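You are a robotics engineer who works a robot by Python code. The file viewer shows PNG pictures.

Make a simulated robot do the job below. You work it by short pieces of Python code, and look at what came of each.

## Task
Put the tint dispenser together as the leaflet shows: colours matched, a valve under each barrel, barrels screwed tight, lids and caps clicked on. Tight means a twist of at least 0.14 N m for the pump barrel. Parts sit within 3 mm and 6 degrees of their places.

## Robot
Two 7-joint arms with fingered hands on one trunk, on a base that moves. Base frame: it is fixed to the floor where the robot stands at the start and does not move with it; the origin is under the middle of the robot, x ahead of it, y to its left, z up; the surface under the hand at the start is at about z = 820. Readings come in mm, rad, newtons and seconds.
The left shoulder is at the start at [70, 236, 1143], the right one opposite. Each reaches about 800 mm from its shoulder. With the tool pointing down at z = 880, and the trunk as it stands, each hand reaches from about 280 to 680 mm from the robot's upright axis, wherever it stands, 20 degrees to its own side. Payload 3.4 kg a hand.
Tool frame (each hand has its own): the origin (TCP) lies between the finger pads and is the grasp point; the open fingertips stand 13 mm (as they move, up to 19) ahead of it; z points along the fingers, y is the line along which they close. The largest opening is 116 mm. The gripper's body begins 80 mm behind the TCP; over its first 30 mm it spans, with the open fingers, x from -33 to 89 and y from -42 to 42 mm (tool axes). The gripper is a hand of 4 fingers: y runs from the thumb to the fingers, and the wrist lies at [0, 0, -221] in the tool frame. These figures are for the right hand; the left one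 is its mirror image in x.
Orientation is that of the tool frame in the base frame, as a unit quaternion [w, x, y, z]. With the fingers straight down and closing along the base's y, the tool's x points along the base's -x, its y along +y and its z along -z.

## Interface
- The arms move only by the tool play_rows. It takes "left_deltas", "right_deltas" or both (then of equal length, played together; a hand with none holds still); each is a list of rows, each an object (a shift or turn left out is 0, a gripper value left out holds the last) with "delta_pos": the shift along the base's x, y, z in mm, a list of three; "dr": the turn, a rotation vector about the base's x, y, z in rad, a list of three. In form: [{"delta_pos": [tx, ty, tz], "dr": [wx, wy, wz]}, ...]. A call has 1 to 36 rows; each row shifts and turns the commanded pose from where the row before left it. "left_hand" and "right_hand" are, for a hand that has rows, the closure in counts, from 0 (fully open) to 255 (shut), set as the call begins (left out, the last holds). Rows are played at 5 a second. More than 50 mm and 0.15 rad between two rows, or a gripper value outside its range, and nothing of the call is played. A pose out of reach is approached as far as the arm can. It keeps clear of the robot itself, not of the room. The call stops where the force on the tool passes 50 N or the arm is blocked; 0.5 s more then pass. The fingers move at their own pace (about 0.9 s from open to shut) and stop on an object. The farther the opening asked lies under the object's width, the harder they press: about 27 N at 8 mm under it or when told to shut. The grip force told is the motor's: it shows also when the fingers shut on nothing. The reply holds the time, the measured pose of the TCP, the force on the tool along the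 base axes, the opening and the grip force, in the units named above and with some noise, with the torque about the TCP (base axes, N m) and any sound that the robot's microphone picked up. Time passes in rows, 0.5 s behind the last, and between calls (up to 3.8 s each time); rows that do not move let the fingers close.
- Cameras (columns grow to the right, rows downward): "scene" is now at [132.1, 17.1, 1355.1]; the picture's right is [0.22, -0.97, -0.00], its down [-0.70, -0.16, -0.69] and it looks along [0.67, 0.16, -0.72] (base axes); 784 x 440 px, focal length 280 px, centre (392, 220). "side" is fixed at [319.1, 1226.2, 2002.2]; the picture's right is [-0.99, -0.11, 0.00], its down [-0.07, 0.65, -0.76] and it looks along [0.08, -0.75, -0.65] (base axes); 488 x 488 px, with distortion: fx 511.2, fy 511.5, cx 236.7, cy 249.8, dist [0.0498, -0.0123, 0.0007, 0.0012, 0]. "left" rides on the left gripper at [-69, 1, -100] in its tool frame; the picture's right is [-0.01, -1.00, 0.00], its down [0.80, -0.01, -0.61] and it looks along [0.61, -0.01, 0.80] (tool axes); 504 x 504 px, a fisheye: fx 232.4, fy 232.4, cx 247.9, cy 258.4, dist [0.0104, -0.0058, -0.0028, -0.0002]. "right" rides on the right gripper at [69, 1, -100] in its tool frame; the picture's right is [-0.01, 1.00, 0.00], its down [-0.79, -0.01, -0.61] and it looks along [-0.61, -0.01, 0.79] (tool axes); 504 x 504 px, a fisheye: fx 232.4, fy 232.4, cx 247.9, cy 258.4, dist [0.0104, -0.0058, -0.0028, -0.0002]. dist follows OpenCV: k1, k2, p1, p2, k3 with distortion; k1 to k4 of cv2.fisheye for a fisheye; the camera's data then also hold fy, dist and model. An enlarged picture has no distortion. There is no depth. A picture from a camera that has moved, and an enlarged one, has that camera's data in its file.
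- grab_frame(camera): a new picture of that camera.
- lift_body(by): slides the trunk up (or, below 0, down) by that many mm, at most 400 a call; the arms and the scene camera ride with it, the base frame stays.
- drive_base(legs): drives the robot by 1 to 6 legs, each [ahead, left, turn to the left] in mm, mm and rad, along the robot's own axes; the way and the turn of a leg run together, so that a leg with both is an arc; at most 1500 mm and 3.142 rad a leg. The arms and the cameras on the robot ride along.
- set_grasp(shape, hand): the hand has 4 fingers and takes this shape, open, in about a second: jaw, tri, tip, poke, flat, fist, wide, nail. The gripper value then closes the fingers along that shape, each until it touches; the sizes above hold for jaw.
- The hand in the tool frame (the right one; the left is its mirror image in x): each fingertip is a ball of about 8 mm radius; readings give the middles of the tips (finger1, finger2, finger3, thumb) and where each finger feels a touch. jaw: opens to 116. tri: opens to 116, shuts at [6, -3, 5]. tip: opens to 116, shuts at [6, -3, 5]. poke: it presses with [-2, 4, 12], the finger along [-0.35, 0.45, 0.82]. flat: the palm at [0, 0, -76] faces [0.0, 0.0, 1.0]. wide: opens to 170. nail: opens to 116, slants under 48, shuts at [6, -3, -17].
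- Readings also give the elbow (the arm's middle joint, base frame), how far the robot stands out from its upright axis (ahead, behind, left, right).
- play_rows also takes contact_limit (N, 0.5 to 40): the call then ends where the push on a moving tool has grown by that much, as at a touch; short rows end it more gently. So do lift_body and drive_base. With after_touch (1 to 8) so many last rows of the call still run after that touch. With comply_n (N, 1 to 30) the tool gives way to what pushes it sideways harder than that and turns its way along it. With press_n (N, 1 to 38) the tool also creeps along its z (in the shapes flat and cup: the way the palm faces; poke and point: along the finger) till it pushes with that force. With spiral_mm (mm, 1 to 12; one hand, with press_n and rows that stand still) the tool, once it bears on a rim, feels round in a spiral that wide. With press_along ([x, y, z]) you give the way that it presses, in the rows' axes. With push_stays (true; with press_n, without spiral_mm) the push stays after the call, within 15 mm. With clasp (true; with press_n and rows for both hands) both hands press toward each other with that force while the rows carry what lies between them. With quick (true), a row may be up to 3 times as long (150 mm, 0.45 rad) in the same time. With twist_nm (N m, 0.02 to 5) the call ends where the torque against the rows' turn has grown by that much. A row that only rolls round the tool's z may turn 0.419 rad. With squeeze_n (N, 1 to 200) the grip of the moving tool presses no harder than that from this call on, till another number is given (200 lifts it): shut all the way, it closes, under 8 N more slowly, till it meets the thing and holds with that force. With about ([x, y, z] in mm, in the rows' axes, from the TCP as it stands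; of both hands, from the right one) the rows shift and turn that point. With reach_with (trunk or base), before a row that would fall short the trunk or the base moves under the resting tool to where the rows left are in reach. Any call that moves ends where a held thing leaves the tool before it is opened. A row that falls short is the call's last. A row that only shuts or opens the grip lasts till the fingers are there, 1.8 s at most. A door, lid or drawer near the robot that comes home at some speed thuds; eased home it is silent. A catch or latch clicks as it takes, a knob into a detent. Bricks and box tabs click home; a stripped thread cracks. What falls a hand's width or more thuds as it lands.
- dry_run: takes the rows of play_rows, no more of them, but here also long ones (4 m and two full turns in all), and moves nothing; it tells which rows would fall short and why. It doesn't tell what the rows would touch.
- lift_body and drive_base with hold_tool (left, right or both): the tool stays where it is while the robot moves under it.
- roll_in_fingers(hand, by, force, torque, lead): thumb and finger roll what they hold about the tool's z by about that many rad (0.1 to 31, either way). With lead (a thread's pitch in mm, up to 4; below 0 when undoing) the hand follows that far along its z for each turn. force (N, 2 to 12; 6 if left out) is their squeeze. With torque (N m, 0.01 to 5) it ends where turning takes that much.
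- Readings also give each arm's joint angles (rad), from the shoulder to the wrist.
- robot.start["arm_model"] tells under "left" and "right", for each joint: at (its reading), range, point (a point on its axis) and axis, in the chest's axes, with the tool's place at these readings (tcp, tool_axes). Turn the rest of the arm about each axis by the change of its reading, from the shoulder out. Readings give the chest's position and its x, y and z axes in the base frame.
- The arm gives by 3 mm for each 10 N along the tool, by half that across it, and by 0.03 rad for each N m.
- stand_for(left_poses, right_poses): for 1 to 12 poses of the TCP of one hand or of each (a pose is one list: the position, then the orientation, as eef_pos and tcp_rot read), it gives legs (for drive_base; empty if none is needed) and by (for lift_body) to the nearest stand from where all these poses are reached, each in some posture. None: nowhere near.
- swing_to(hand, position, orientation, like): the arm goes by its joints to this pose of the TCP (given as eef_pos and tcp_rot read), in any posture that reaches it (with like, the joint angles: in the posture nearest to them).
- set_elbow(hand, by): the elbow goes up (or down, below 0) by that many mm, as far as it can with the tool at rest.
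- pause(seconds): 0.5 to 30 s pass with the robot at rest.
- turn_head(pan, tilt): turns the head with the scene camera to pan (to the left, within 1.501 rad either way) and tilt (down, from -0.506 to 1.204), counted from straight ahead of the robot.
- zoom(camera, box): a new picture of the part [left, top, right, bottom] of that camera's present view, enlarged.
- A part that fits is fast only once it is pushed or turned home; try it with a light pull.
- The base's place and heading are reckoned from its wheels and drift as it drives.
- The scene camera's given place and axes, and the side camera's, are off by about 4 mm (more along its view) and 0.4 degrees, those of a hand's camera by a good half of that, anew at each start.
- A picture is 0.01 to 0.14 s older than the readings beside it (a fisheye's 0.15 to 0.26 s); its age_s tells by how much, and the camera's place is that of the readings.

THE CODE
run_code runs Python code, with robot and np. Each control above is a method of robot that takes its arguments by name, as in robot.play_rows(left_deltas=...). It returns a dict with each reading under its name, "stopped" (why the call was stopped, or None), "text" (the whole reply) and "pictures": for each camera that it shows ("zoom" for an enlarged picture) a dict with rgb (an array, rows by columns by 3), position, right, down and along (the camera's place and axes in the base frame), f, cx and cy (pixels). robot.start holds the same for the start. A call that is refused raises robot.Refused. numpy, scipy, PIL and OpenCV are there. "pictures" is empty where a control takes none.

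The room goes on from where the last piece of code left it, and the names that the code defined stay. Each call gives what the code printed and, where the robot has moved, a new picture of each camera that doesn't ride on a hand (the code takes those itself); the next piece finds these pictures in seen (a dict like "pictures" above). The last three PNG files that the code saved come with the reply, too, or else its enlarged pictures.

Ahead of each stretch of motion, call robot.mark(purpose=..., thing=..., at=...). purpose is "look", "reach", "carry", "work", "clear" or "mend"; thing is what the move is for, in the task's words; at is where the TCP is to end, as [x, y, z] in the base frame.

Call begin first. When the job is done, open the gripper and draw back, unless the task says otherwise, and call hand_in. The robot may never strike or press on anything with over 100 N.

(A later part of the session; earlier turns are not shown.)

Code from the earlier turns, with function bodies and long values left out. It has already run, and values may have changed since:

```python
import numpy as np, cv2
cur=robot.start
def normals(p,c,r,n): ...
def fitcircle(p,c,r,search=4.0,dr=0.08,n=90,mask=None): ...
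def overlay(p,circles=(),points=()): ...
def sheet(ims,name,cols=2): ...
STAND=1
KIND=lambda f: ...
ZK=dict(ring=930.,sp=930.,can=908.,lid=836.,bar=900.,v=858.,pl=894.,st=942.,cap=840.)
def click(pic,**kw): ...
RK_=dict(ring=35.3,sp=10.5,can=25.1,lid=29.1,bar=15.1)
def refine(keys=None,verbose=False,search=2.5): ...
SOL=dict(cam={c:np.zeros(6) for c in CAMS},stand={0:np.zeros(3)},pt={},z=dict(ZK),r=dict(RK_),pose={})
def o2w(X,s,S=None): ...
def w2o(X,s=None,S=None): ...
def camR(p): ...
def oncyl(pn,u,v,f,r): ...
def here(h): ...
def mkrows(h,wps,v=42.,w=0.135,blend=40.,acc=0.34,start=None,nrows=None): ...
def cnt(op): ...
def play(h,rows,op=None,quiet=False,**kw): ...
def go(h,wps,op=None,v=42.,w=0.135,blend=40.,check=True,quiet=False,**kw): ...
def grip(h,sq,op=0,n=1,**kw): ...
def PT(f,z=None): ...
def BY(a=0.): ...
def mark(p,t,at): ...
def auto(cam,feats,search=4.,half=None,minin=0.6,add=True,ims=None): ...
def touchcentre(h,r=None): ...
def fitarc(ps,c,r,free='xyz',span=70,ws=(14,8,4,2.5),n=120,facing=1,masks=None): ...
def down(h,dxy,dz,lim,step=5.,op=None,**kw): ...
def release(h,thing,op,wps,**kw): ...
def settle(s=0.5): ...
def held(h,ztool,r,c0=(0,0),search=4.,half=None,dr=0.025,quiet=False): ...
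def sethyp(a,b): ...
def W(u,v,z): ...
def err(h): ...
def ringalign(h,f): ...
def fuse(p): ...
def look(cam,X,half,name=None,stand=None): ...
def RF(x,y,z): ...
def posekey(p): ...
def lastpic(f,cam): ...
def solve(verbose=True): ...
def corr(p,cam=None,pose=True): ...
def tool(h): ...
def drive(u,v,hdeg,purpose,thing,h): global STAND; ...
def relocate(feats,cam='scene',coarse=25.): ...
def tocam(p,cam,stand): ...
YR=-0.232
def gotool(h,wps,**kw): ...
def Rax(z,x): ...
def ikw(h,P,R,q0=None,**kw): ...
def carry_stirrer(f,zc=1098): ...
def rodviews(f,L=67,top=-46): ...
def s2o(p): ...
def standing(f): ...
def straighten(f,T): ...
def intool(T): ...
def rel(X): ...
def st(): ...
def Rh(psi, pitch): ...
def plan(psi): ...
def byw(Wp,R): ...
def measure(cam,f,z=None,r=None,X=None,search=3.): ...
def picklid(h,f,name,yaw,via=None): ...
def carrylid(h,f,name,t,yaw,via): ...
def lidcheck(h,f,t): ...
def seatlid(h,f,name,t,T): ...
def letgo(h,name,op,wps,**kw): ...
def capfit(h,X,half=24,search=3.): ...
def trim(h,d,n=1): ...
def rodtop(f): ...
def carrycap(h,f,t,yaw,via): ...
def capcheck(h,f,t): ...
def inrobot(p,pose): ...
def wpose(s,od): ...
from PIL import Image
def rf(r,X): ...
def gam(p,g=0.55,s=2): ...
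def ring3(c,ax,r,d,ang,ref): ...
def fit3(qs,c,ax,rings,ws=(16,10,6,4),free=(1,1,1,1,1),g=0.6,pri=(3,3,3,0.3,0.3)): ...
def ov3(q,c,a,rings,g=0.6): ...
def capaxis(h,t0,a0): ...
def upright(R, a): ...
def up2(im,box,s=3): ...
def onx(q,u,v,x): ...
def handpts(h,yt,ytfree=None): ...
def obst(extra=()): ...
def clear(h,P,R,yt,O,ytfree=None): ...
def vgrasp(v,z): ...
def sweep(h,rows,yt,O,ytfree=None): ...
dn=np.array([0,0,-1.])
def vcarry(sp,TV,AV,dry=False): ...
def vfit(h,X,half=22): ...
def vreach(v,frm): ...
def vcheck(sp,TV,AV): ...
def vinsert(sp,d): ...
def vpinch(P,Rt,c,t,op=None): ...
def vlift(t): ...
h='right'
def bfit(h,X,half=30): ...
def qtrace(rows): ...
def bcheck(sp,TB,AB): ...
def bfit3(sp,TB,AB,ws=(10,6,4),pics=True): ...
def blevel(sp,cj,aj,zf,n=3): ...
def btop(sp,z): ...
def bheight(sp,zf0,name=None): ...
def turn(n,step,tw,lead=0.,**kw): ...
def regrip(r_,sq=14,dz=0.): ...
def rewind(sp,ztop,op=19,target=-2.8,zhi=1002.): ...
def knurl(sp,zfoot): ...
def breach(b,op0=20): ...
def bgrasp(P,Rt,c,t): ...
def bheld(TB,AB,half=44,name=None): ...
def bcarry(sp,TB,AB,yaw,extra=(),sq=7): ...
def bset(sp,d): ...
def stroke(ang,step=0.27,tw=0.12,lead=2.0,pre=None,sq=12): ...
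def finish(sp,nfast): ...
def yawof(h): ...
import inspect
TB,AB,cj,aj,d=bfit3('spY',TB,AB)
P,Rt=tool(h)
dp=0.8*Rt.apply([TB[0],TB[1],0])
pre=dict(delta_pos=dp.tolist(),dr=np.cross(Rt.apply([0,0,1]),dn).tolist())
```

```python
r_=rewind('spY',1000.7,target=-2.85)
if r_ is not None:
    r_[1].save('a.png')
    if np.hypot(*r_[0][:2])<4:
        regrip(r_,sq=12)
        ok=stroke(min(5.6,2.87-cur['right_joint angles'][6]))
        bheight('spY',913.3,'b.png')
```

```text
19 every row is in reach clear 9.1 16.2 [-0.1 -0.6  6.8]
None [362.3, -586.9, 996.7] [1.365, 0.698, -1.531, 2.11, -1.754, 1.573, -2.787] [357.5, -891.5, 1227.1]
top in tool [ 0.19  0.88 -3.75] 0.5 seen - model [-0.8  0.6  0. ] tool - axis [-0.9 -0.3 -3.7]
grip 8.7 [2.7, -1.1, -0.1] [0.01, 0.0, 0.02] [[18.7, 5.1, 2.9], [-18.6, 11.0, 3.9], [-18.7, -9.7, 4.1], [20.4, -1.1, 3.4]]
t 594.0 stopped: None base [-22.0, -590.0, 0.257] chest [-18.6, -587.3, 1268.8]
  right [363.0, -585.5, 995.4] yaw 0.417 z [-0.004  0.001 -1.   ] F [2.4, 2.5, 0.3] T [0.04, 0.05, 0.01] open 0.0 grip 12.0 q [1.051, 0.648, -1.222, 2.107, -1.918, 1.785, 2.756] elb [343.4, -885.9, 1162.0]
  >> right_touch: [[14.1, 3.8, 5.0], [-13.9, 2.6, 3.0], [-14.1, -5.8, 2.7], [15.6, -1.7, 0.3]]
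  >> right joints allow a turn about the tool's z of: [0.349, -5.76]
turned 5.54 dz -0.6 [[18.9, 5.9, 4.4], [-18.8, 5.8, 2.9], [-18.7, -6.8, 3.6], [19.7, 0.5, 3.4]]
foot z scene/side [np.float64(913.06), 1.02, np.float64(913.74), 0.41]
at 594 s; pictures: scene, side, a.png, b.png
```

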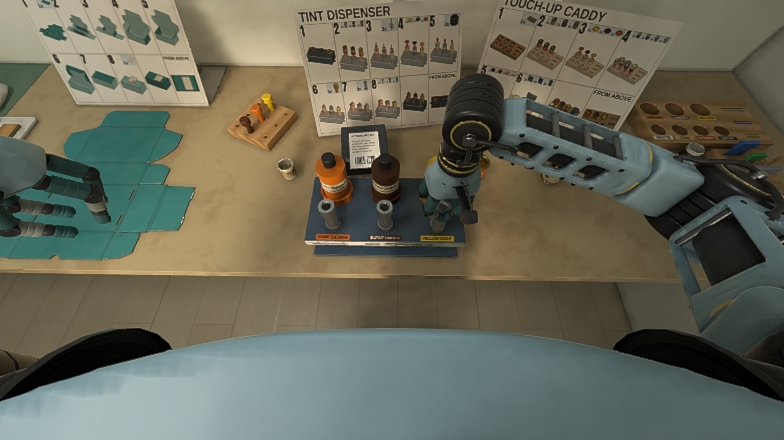

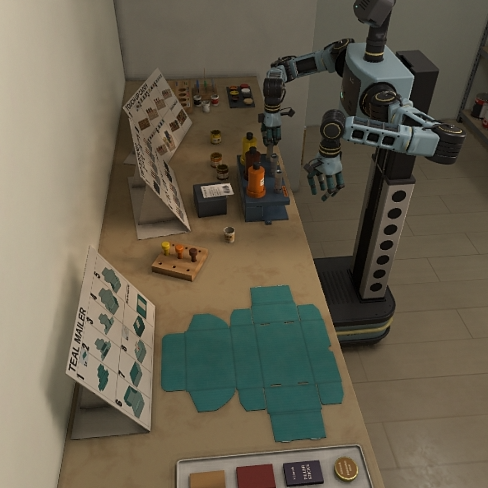

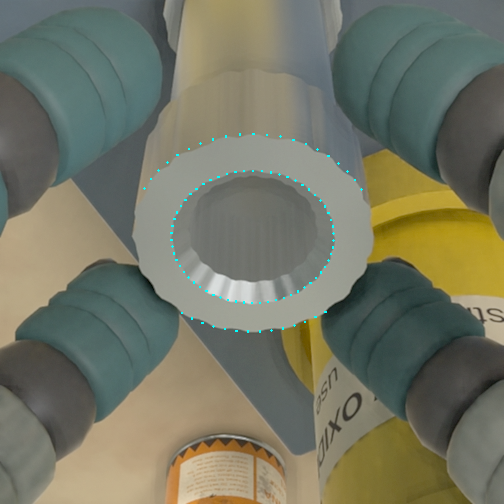

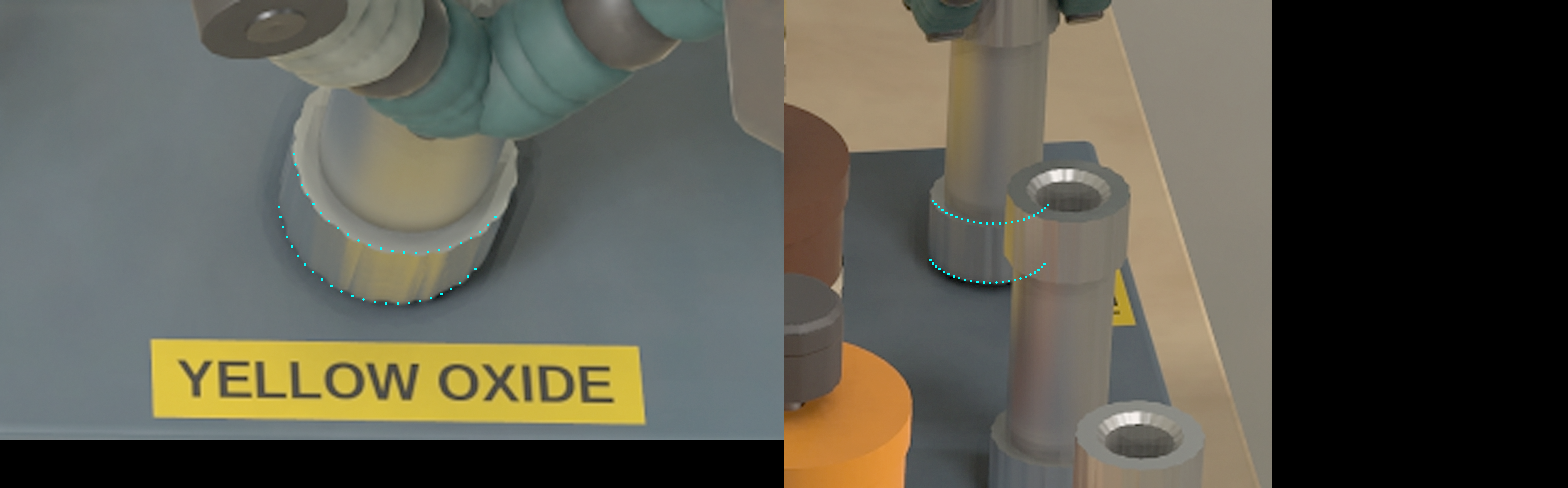

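```python
r_=rewind('spY',998.9,target=-2.85)
if r_ is not None:
    r_[1].save('a.png')
    if np.hypot(*r_[0][:2])<4:
        regrip(r_,sq=12)
        ok=stroke(min(5.6,2.87-cur['right_joint angles'][6]))
        bheight('spY',911.5,'b.png')
```

```text
19 every row is in reach clear 9.1 16.0 [-0.1 -0.7  6.6]
None [361.3, -588.3, 995.6] [1.379, 0.698, -1.55, 2.112, -1.756, 1.56, -2.789] [358.1, -893.2, 1225.0]
top in tool [ 0.51  0.63 -4.  ] 0.51 seen - model [-1.7 -0.5  0. ] tool - axis [-1.4 -1.3 -4. ]
grip 11.4 [2.1, 0.3, -0.4] [-0.05, -0.04, -0.01] [[19.0, 3.1, 3.4], [-18.8, 9.8, 4.6], [-18.2, -11.0, 3.7], [18.5, -2.6, 1.4]]
t 606.3 stopped: None base [-22.0, -590.0, 0.257] chest [-17.0, -587.7, 1267.3]
  right [362.9, -585.9, 993.2] yaw 0.417 z [ 0.001 -0.004 -1.   ] F [2.6, 1.3, 0.2] T [-0.02, 0.02, 0.04] open 0.3 grip 11.9 q [1.033, 0.641, -1.203, 2.11, -1.932, 1.806, 2.752] elb [342.1, -884.3, 1157.7]
  >> right_touch: [[16.0, 1.4, 2.5], [-13.9, 5.0, 2.7], [-13.8, -6.3, 3.5], -]
  >> right joints allow a turn about the tool's z of: [0.349, -5.76]
turned 5.534 dz -2.1 [[19.1, 3.9, 2.4], [-18.6, 6.9, 3.6], [-19.6, -6.8, 3.0], [20.0, -2.5, 2.1]]
foot z scene/side [np.float64(911.49), 1.47, np.float64(911.98), 0.7]
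at 606 s; pictures: scene, side, a.png, b.png
```

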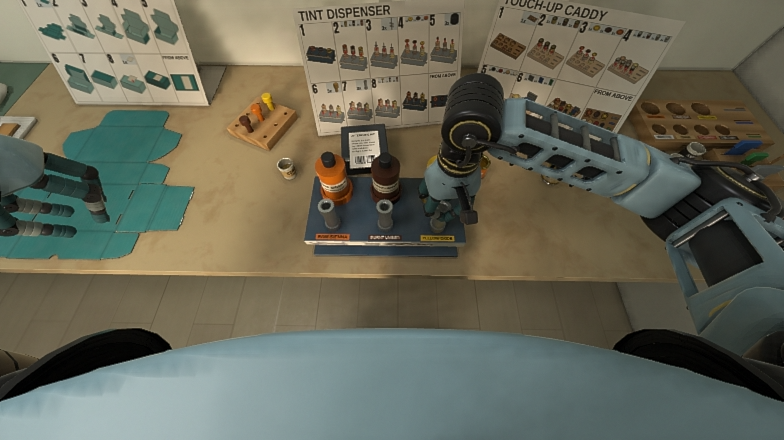

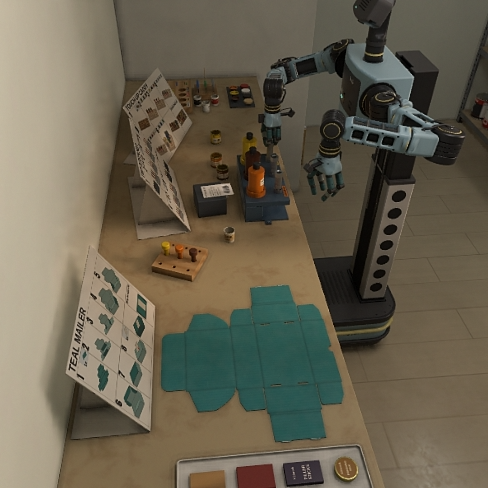

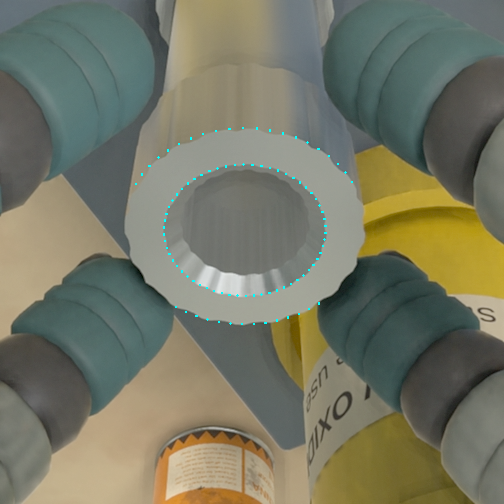

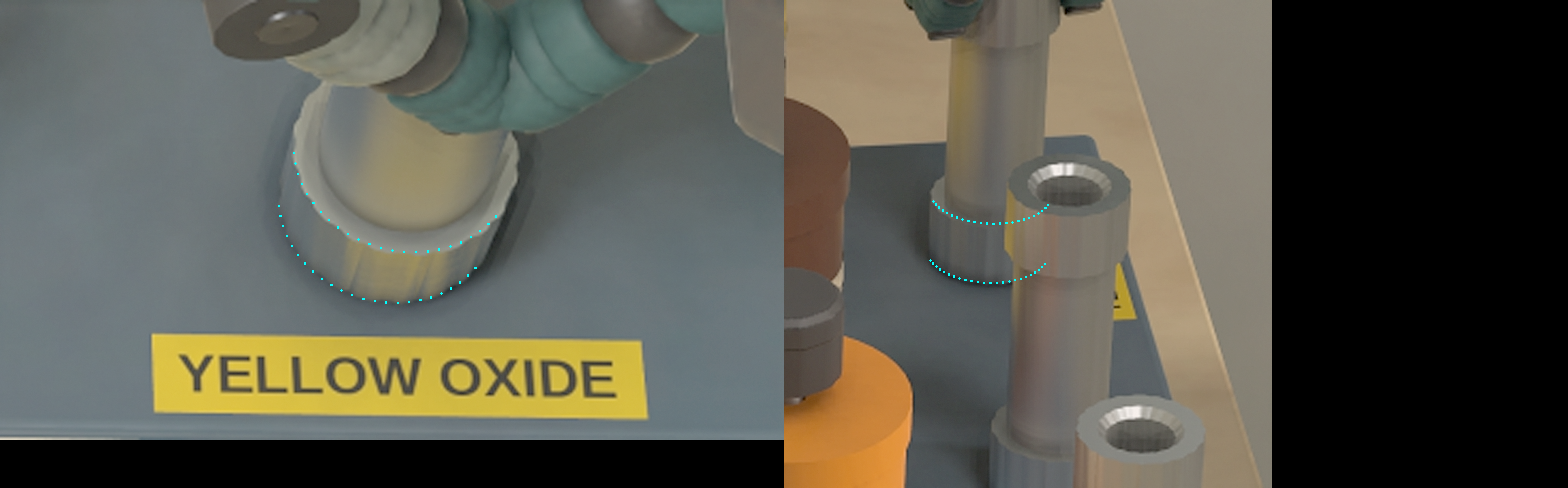

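```python
r_=rewind('spY',997.2,target=-1.3)
if r_ is not None:
    r_[1].save('a.png')
    if np.hypot(*r_[0][:2])<4:
        regrip(r_,sq=14)
        finish('spY',11)
```

```text
15 every row is in reach clear 9.1 3.8 [ 0.  -0.7  8.7]
None [362.8, -584.6, 993.6] [1.288, 0.682, -1.457, 2.105, -1.792, 1.63, -1.248] [357.2, -892.5, 1205.7]
top in tool [ 0.82  2.83 -3.53] 0.68 seen - model [1.1 1.5 0. ] tool - axis [-1.9  1.4 -3.5]
grip 7.6 [0.2, -0.9, 1.3] [0.0, 0.0, -0.01] [[19.2, 8.0, 4.9], [-18.7, 13.1, 5.3], [-18.9, -14.5, 6.2], [17.3, -10.0, 5.0]]
t 620.2 stopped: stopped in row 24 (right hand): the torque grew by the amount asked; the commanded pose is now the measured one base [-22.0, -590.0, 0.257] chest [-19.5, -587.9, 1265.8]
  right [364.1, -587.2, 992.2] yaw 2.532 z [-0.008 -0.006 -1.   ] F [-1.8, -0.6, 0.9] T [0.03, -0.11, 0.15] open 1.0 grip 14.6 q [1.18, 0.674, -1.346, 2.096, -1.841, 1.702, 0.661] elb [350.0, -889.3, 1184.7]
  >> right_touch: [[15.9, 3.2, 3.2], [-13.6, 3.8, 2.7], [-14.4, -2.8, 3.6], -]
  >> right joints allow a turn about the tool's z of: [2.443, -3.665]
  >> stopped in row 24 (right hand): the torque grew by the amount asked; the commanded pose is now the measured one
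turned 1.919 [[18.6, 3.8, 2.5], [-18.7, 6.3, 3.3], [-18.5, -3.4, 2.9], [20.3, -2.0, 2.5]]
foot z scene/side [np.float64(911.04), 1.31, np.float64(910.23), 0.27]
at 620 s; pictures: scene, side, a.png, b.png
```

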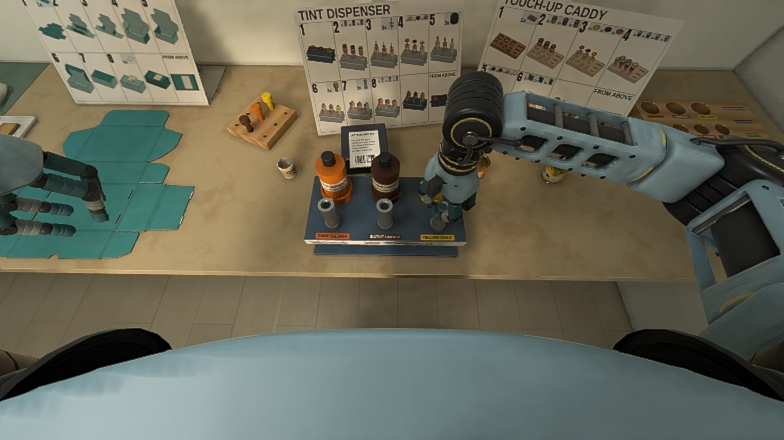

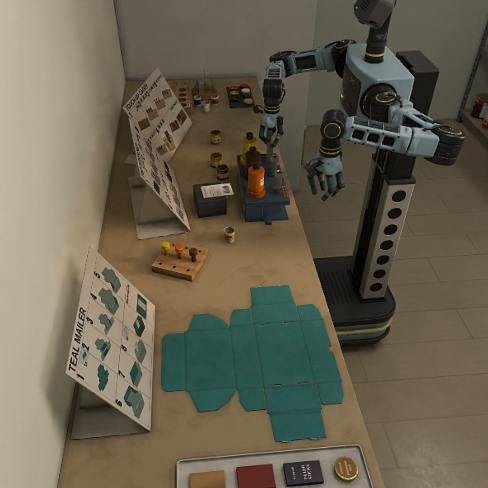

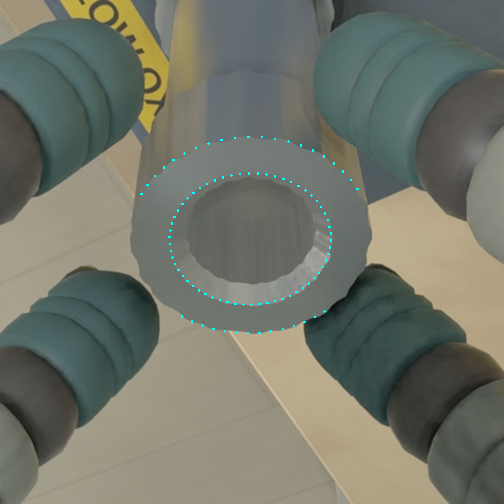

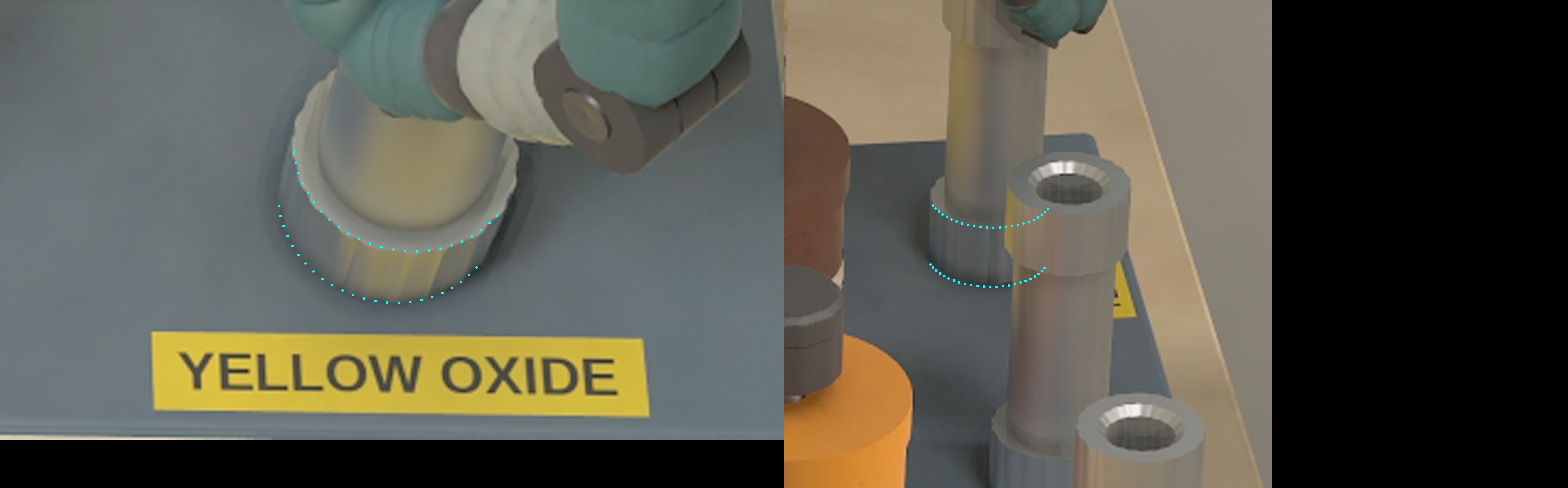

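```python
P0,R0=here(h)
print(clear(h,P0,R0,8,obst()))
tz=[]
for i in range(5):
    r=robot.grab_frame(camera='right'); tz.append(r.get('right_wrist_torque'))
print(tz)
Image.fromarray(r['pictures']['right']['rgb']).resize((1008,1008)).save('a.png')
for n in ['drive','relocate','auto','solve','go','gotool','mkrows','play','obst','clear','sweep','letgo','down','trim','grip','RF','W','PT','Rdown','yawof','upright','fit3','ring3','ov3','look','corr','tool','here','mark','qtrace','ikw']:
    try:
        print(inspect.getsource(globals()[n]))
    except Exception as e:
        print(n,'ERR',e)
```

```text
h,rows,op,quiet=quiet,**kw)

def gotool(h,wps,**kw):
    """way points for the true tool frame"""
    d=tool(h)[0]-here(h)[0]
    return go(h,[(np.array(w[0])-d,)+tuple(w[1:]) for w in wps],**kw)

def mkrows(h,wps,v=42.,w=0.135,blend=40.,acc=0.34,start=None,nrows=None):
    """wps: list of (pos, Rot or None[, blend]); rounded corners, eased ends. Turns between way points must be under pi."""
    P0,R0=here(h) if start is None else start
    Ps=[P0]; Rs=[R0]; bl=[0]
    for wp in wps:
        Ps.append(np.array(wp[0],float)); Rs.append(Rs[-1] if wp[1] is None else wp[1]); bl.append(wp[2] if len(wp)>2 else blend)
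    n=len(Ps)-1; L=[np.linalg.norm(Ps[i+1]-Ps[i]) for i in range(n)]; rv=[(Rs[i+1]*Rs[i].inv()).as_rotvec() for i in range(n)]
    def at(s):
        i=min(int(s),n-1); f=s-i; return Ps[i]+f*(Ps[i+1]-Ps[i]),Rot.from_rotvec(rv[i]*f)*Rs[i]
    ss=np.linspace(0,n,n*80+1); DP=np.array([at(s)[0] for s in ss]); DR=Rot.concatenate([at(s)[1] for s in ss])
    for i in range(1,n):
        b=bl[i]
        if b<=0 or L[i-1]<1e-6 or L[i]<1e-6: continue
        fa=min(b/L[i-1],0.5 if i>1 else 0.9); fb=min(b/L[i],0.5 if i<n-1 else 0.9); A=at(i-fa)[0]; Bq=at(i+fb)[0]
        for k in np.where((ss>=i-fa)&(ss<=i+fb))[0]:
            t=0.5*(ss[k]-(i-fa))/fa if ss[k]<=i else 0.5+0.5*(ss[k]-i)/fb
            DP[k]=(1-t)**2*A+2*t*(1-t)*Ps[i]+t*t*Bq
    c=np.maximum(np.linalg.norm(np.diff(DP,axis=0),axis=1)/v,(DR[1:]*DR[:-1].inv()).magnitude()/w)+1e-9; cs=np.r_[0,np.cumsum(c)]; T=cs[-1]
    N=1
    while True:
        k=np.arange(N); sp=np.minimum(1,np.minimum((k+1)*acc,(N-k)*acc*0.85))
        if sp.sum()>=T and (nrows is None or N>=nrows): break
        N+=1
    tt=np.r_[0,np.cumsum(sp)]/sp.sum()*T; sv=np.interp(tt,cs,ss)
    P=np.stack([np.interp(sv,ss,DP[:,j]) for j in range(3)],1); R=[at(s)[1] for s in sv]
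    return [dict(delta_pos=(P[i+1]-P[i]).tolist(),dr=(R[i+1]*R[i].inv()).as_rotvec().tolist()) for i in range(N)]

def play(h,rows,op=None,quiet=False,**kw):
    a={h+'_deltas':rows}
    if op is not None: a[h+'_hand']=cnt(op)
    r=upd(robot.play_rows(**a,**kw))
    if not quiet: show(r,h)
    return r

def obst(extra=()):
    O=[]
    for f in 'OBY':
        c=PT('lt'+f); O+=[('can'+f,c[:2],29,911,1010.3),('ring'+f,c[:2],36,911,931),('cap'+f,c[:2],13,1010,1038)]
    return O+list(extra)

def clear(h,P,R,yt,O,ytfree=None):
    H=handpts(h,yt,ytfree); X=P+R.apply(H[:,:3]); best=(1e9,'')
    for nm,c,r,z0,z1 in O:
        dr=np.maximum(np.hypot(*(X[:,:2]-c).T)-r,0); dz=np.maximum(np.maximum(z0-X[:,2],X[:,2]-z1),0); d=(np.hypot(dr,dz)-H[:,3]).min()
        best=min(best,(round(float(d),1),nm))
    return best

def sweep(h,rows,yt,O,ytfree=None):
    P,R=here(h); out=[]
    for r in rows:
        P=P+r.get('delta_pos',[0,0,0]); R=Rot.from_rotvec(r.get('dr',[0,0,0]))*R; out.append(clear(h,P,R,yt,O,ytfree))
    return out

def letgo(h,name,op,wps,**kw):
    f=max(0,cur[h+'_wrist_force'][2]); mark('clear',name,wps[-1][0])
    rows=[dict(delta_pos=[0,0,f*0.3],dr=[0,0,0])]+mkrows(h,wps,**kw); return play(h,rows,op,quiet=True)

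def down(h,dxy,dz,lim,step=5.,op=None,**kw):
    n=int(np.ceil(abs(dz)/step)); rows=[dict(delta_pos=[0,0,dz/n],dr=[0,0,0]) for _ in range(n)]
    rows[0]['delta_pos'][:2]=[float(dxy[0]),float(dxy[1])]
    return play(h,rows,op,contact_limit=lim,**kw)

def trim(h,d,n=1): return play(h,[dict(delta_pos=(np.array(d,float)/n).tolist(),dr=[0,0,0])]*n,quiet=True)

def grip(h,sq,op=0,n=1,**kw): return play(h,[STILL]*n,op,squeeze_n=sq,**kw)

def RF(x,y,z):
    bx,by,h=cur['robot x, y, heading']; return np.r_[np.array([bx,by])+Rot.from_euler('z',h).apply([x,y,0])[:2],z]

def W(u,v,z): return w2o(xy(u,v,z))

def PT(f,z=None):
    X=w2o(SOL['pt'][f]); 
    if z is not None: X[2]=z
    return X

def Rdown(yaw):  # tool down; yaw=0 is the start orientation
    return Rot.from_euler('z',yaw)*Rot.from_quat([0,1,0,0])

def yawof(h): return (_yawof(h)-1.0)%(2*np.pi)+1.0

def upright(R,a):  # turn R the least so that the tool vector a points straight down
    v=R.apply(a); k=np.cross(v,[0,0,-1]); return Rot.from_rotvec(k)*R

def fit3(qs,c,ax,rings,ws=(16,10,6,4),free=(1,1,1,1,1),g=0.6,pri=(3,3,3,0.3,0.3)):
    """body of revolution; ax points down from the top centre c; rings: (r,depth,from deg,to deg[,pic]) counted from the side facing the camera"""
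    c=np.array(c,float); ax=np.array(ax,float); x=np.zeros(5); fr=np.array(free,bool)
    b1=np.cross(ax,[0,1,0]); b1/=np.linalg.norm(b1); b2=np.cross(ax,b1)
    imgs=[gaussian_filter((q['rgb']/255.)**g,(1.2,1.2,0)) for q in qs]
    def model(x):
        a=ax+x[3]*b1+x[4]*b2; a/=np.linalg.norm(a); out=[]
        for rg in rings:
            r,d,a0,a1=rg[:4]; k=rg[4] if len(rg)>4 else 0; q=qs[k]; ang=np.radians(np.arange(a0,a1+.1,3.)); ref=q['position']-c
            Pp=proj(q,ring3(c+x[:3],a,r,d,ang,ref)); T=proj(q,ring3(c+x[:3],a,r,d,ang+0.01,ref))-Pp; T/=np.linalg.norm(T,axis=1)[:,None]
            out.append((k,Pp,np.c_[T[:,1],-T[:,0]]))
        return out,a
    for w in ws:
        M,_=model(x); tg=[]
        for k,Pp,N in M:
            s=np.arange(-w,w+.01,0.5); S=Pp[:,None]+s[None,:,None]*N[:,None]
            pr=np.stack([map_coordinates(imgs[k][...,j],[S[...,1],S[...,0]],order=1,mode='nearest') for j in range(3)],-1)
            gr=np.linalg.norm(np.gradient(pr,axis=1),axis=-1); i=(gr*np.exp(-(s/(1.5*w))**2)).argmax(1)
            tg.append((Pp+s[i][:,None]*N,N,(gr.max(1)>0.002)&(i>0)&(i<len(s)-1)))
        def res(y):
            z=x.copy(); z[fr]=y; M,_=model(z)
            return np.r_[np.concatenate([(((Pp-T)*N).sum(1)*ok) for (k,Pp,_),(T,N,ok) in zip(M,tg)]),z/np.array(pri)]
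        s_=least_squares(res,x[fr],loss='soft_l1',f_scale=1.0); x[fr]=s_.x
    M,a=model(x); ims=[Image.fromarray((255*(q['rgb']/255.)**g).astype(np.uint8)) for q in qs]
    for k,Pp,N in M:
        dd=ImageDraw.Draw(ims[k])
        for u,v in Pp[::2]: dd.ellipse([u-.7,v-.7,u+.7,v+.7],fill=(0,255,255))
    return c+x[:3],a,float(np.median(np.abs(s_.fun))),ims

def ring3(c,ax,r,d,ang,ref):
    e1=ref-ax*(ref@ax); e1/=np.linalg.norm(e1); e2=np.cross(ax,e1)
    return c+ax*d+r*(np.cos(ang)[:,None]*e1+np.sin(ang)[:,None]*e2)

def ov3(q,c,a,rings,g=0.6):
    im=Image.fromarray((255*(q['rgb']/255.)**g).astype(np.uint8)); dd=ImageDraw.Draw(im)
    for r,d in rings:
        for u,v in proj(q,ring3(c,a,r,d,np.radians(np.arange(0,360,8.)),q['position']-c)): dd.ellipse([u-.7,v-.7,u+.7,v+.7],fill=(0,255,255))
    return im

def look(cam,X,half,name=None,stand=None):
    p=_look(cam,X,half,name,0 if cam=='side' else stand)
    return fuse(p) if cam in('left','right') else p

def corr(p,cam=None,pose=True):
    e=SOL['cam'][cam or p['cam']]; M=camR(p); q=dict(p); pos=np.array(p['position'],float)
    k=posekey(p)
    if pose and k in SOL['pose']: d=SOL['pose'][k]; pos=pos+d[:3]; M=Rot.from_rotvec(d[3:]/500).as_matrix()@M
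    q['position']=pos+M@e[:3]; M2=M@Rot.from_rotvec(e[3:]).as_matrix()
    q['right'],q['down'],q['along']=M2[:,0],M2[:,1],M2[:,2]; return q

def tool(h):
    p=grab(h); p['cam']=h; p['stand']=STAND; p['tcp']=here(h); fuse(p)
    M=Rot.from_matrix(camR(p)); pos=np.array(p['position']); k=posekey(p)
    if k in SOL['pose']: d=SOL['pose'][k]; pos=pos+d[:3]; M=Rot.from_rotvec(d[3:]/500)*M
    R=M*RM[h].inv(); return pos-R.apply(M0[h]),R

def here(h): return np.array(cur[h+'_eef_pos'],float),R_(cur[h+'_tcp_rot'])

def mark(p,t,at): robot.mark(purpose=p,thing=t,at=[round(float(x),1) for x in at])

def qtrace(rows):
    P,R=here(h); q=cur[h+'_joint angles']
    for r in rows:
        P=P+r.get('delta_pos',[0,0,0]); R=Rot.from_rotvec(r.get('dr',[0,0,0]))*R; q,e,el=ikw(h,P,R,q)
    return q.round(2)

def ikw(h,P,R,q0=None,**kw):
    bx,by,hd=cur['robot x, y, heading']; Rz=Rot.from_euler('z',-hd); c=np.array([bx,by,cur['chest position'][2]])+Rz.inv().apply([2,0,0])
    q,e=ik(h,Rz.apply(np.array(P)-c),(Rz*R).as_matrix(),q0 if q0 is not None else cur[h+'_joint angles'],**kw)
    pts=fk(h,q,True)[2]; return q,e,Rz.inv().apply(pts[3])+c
at 620 s; pictures: a.png
```

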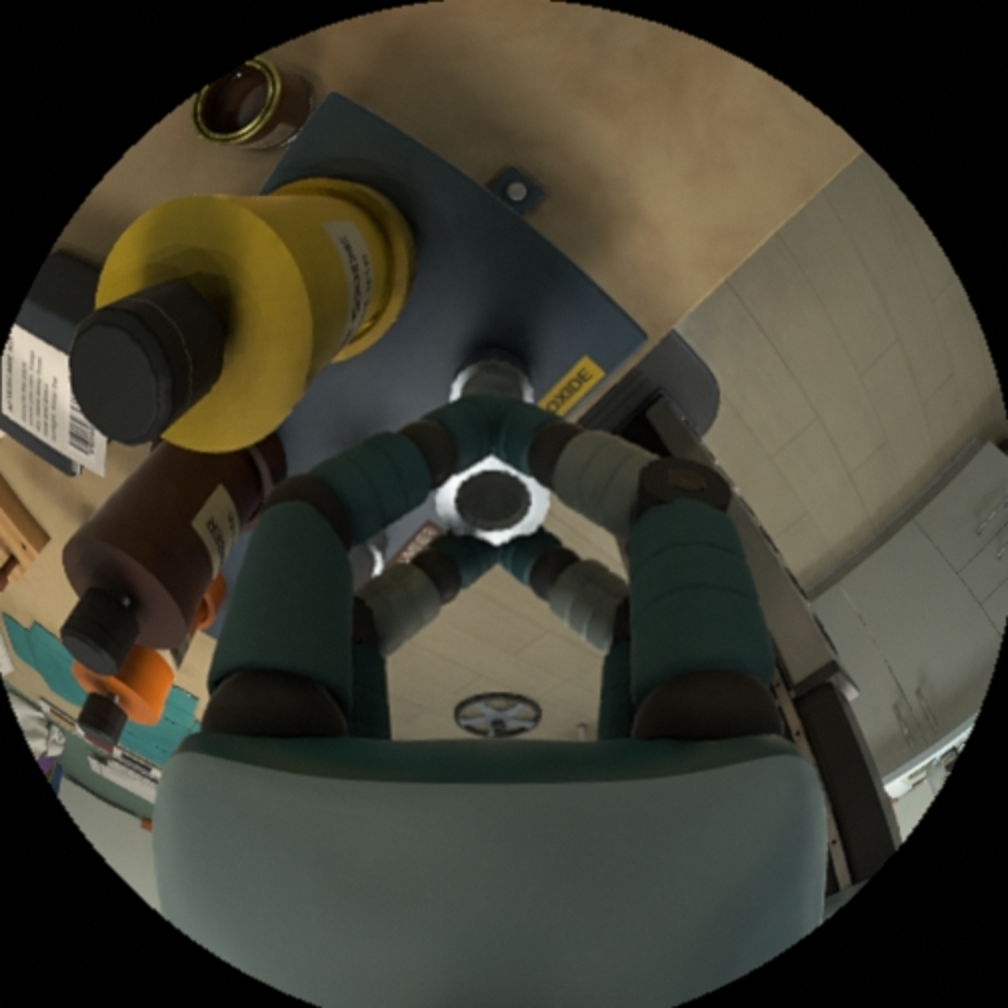

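```python
print(clear(h,P0,R0,8,obst()))
print(tz)
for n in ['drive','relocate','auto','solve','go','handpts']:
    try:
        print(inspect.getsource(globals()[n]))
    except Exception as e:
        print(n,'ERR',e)
print(STAND,SOL['stand'],YR)
```

```text
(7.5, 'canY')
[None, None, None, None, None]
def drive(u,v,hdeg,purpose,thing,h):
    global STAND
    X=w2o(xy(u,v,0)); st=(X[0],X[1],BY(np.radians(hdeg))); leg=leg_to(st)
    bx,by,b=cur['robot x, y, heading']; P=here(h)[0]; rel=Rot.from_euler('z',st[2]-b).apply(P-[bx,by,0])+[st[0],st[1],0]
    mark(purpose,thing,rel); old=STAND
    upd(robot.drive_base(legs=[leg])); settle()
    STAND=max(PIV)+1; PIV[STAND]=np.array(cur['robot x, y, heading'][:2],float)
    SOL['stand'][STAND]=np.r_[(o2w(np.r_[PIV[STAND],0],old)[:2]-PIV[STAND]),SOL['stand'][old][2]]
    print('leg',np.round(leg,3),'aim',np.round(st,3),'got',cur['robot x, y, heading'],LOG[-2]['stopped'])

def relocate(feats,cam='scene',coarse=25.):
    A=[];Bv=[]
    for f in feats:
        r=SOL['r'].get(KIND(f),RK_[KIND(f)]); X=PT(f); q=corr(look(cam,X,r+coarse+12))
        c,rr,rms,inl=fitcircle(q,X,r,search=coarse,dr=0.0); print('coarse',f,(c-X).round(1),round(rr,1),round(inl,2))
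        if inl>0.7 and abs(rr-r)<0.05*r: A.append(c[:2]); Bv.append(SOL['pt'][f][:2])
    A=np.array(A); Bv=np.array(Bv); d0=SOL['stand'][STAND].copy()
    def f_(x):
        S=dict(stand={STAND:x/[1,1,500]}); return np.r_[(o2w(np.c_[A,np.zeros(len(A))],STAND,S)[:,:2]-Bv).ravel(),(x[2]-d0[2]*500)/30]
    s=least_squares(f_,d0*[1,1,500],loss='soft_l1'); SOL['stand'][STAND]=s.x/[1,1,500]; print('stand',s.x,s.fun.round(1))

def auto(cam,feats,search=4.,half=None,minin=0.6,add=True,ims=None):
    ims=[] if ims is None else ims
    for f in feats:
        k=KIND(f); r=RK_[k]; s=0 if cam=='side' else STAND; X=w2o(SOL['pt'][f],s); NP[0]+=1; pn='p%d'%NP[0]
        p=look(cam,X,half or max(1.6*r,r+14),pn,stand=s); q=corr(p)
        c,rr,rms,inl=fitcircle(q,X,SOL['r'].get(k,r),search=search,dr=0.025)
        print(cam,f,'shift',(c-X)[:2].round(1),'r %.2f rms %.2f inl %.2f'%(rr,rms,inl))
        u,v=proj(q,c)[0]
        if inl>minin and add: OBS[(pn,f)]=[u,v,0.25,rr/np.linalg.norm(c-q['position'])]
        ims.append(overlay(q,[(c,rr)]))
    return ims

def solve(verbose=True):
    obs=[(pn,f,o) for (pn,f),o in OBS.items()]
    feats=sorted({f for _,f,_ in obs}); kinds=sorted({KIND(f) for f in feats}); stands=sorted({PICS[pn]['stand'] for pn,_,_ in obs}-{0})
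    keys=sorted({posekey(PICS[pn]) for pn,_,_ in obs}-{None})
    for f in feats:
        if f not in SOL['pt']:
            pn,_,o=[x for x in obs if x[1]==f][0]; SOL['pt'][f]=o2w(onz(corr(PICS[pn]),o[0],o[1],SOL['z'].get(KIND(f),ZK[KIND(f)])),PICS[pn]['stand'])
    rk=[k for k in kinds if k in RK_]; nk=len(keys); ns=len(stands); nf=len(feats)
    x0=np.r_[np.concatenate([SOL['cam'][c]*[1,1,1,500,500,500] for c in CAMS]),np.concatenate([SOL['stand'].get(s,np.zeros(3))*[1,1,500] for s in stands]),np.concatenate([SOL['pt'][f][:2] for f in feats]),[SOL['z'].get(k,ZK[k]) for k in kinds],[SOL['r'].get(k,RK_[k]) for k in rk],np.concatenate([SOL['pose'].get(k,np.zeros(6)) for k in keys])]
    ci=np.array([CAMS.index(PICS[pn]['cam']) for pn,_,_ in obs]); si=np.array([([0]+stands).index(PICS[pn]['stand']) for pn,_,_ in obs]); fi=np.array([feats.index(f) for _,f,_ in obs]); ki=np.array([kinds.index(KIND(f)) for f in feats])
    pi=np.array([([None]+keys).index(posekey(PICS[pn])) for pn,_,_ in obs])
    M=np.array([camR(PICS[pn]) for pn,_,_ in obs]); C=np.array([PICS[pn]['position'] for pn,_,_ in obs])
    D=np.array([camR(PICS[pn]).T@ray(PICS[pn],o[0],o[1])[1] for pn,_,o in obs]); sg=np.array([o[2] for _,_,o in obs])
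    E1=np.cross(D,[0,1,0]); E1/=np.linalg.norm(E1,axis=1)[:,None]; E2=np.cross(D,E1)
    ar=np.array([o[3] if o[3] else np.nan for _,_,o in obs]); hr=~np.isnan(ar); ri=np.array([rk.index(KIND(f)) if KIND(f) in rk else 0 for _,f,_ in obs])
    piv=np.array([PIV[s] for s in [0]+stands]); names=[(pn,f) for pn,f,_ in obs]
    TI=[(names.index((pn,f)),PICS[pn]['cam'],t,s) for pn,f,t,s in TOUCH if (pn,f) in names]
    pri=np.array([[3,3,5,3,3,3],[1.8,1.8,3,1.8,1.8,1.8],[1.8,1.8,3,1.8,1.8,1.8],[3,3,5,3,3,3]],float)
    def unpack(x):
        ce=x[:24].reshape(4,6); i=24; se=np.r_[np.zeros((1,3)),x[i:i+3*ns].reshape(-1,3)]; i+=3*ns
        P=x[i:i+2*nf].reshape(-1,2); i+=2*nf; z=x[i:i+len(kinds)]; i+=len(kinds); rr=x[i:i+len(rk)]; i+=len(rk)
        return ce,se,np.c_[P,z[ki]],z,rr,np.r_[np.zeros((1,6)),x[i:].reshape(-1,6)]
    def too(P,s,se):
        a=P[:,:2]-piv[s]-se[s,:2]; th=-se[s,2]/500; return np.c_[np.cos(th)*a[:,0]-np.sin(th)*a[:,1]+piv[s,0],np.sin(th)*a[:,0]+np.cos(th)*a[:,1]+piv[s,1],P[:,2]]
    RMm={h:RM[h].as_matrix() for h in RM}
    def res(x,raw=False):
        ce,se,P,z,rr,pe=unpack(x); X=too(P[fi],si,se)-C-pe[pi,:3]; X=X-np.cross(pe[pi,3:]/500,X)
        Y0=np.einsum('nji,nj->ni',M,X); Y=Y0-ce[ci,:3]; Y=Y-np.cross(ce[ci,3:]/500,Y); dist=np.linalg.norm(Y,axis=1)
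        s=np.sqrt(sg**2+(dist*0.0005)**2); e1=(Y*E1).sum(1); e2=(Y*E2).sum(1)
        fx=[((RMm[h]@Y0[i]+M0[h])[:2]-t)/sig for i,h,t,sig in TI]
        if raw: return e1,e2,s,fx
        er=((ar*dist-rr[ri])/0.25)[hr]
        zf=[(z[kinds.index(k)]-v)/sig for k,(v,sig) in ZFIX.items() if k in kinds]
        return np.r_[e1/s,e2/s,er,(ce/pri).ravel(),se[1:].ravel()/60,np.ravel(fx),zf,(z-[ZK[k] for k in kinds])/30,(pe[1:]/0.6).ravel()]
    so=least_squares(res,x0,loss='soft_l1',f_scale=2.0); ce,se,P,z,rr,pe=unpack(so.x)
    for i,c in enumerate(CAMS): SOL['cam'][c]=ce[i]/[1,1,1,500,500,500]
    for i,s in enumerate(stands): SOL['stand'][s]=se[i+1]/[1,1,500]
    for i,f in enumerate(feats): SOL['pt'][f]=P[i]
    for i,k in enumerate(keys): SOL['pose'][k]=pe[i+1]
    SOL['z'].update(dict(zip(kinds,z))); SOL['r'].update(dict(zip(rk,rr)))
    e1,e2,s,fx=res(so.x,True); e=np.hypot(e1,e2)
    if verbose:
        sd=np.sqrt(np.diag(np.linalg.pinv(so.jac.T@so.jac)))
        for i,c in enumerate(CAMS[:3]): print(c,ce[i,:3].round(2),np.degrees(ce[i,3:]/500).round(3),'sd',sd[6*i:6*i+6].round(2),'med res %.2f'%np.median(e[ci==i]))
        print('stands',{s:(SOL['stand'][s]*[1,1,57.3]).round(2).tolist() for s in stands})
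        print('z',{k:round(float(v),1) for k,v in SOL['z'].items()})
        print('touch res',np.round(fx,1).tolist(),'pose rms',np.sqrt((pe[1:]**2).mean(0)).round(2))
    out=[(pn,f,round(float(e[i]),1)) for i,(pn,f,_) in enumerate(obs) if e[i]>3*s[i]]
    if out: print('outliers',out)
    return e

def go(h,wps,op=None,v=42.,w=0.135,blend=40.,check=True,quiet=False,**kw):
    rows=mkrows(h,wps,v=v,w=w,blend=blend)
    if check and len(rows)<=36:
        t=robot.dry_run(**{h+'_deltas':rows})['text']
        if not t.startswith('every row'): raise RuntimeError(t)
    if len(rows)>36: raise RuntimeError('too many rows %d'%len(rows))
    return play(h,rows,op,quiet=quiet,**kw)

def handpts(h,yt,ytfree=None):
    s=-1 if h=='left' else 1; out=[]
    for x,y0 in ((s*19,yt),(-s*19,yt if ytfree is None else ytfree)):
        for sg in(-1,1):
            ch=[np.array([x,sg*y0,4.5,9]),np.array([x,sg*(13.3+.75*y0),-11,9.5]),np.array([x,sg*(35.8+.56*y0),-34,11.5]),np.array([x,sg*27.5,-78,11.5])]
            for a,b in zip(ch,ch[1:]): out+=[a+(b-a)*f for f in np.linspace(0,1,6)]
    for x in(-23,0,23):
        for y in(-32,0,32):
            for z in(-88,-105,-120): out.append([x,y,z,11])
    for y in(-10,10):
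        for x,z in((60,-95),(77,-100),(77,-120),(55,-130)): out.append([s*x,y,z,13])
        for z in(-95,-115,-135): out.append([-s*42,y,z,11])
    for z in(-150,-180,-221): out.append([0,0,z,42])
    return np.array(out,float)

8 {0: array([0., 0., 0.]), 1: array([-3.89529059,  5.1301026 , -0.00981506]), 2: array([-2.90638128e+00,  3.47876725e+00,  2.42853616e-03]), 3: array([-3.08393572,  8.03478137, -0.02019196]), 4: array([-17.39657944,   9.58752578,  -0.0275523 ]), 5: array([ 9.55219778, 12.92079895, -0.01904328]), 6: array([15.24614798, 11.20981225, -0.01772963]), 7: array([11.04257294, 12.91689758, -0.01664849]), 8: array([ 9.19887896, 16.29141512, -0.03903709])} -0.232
at 620 s; pictures: none, as the robot has not moved
```

```python
P0,R0=here(h); S=PT('spY')
Pk=RF(335,-390,1130)
wps=[(np.r_[S[:2],1060],R0,25),(Pk,R0)]
rows=[dict(delta_pos=[0,0,0.3],dr=[0,0,0]),dict(delta_pos=[0,0,0],dr=[0,0,0])]+mkrows(h,wps)
BAR=lambda: [('bar'+f,PT('sp'+f)[:2],15,911,996.5) for f in 'OBY']
sw=sweep(h,rows,18,obst([b for b in BAR() if b[0]!='barY'])); print(len(rows),sw)
tx=robot.dry_run(right_deltas=rows)['text']; print(tx[:200]); print(qtrace(rows))
if tx.startswith('every row') and min(s[0] for s in sw)>2:
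    mark('clear','barrel',Pk); play(h,rows,20)
```

```text
13 [(4.7, 'canY'), (4.7, 'canY'), (12.1, 'canY'), (25.6, 'canY'), (47.3, 'capY'), (74.0, 'capY'), (102.3, 'capY'), (132.7, 'capY'), (167.4, 'capY'), (204.6, 'capY'), (238.0, 'capY'), (260.6, 'capY'), (271.8, 'canY')]
every row is in reach
right fingertips at the last pose, as now bent (base frame): [[414.0, -897.0, 1127.0], [382.0, -876.0, 1128.0], [388.0, -868.0, 1128.0], [418.0, -892.0, 1128.0]]
[ 1.3   1.69 -1.02  2.17 -1.38  1.79 -0.19]
t 624.1 stopped: None base [-22.1, -590.0, 0.257] chest [-20.8, -589.2, 1262.5]
  right [400.8, -883.2, 1131.9] yaw 2.528 z [-0.01  -0.005 -1.   ] F [0.6, 0.0, 0.0] T [0.03, 0.01, -0.02] open 20.9 grip 0.0 q [1.344, 1.686, -1.045, 2.175, -1.374, 1.81, -0.187] elb [169.8, -1067.1, 1276.1]
  >> right joints allow a turn about the tool's z of: [3.142, -2.793]
at 624 s; pictures: scene, side
```

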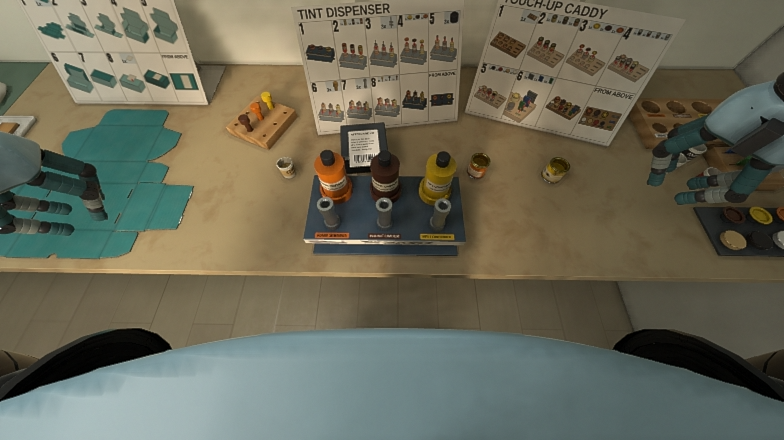

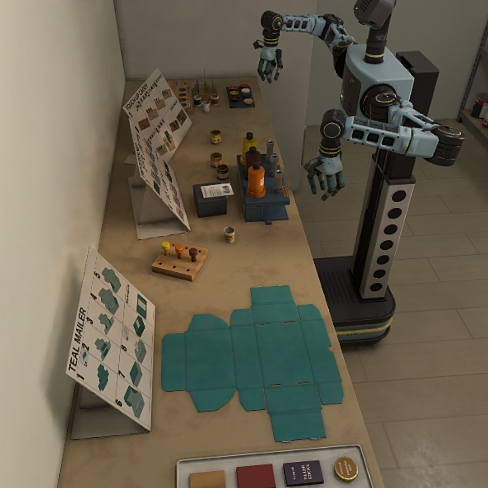

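```python
z1=robot.zoom(camera='scene',box=[300,60,470,140])['pictures']['zoom']
Image.fromarray(z1['rgb']).resize((1568,880)).save('a.png')
z2=robot.zoom(camera='scene',box=[295,140,475,260])['pictures']['zoom']
z3=robot.zoom(camera='scene',box=[220,85,305,155])['pictures']['zoom']
sheet([Image.fromarray(z2['rgb']),Image.fromarray(z3['rgb'])],'b.png')
ims=[]
for f in 'OBY':
    bheight('sp'+f,911)
    X=PT('sp'+f,996.3); q=corr(look('scene',X,26)); cj,aj,e,im=fit3([q],X,dn,[(9.9,0,0,357),(14.75,0,0,357)],ws=(10,6,4,3),free=(1,1,0,0,0)); print(f,(cj-X).round(2),round(e,2)); ims+=[up2(im[0],(172,0,612,440),1)]
sheet(ims,'c.png')
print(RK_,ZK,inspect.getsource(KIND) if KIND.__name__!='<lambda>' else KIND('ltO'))
```

```text
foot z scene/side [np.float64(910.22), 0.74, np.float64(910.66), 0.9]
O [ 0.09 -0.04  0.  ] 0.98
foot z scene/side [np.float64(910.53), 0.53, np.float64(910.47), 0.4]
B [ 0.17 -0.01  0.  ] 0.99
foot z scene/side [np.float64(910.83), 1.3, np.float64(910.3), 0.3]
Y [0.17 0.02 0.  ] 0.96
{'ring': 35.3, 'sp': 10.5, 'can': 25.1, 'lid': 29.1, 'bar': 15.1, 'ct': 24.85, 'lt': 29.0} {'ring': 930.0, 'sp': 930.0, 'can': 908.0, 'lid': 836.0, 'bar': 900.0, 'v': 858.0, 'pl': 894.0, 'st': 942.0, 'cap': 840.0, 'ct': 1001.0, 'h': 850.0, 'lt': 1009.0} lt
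at 624 s; pictures: a.png, b.png, c.png
```

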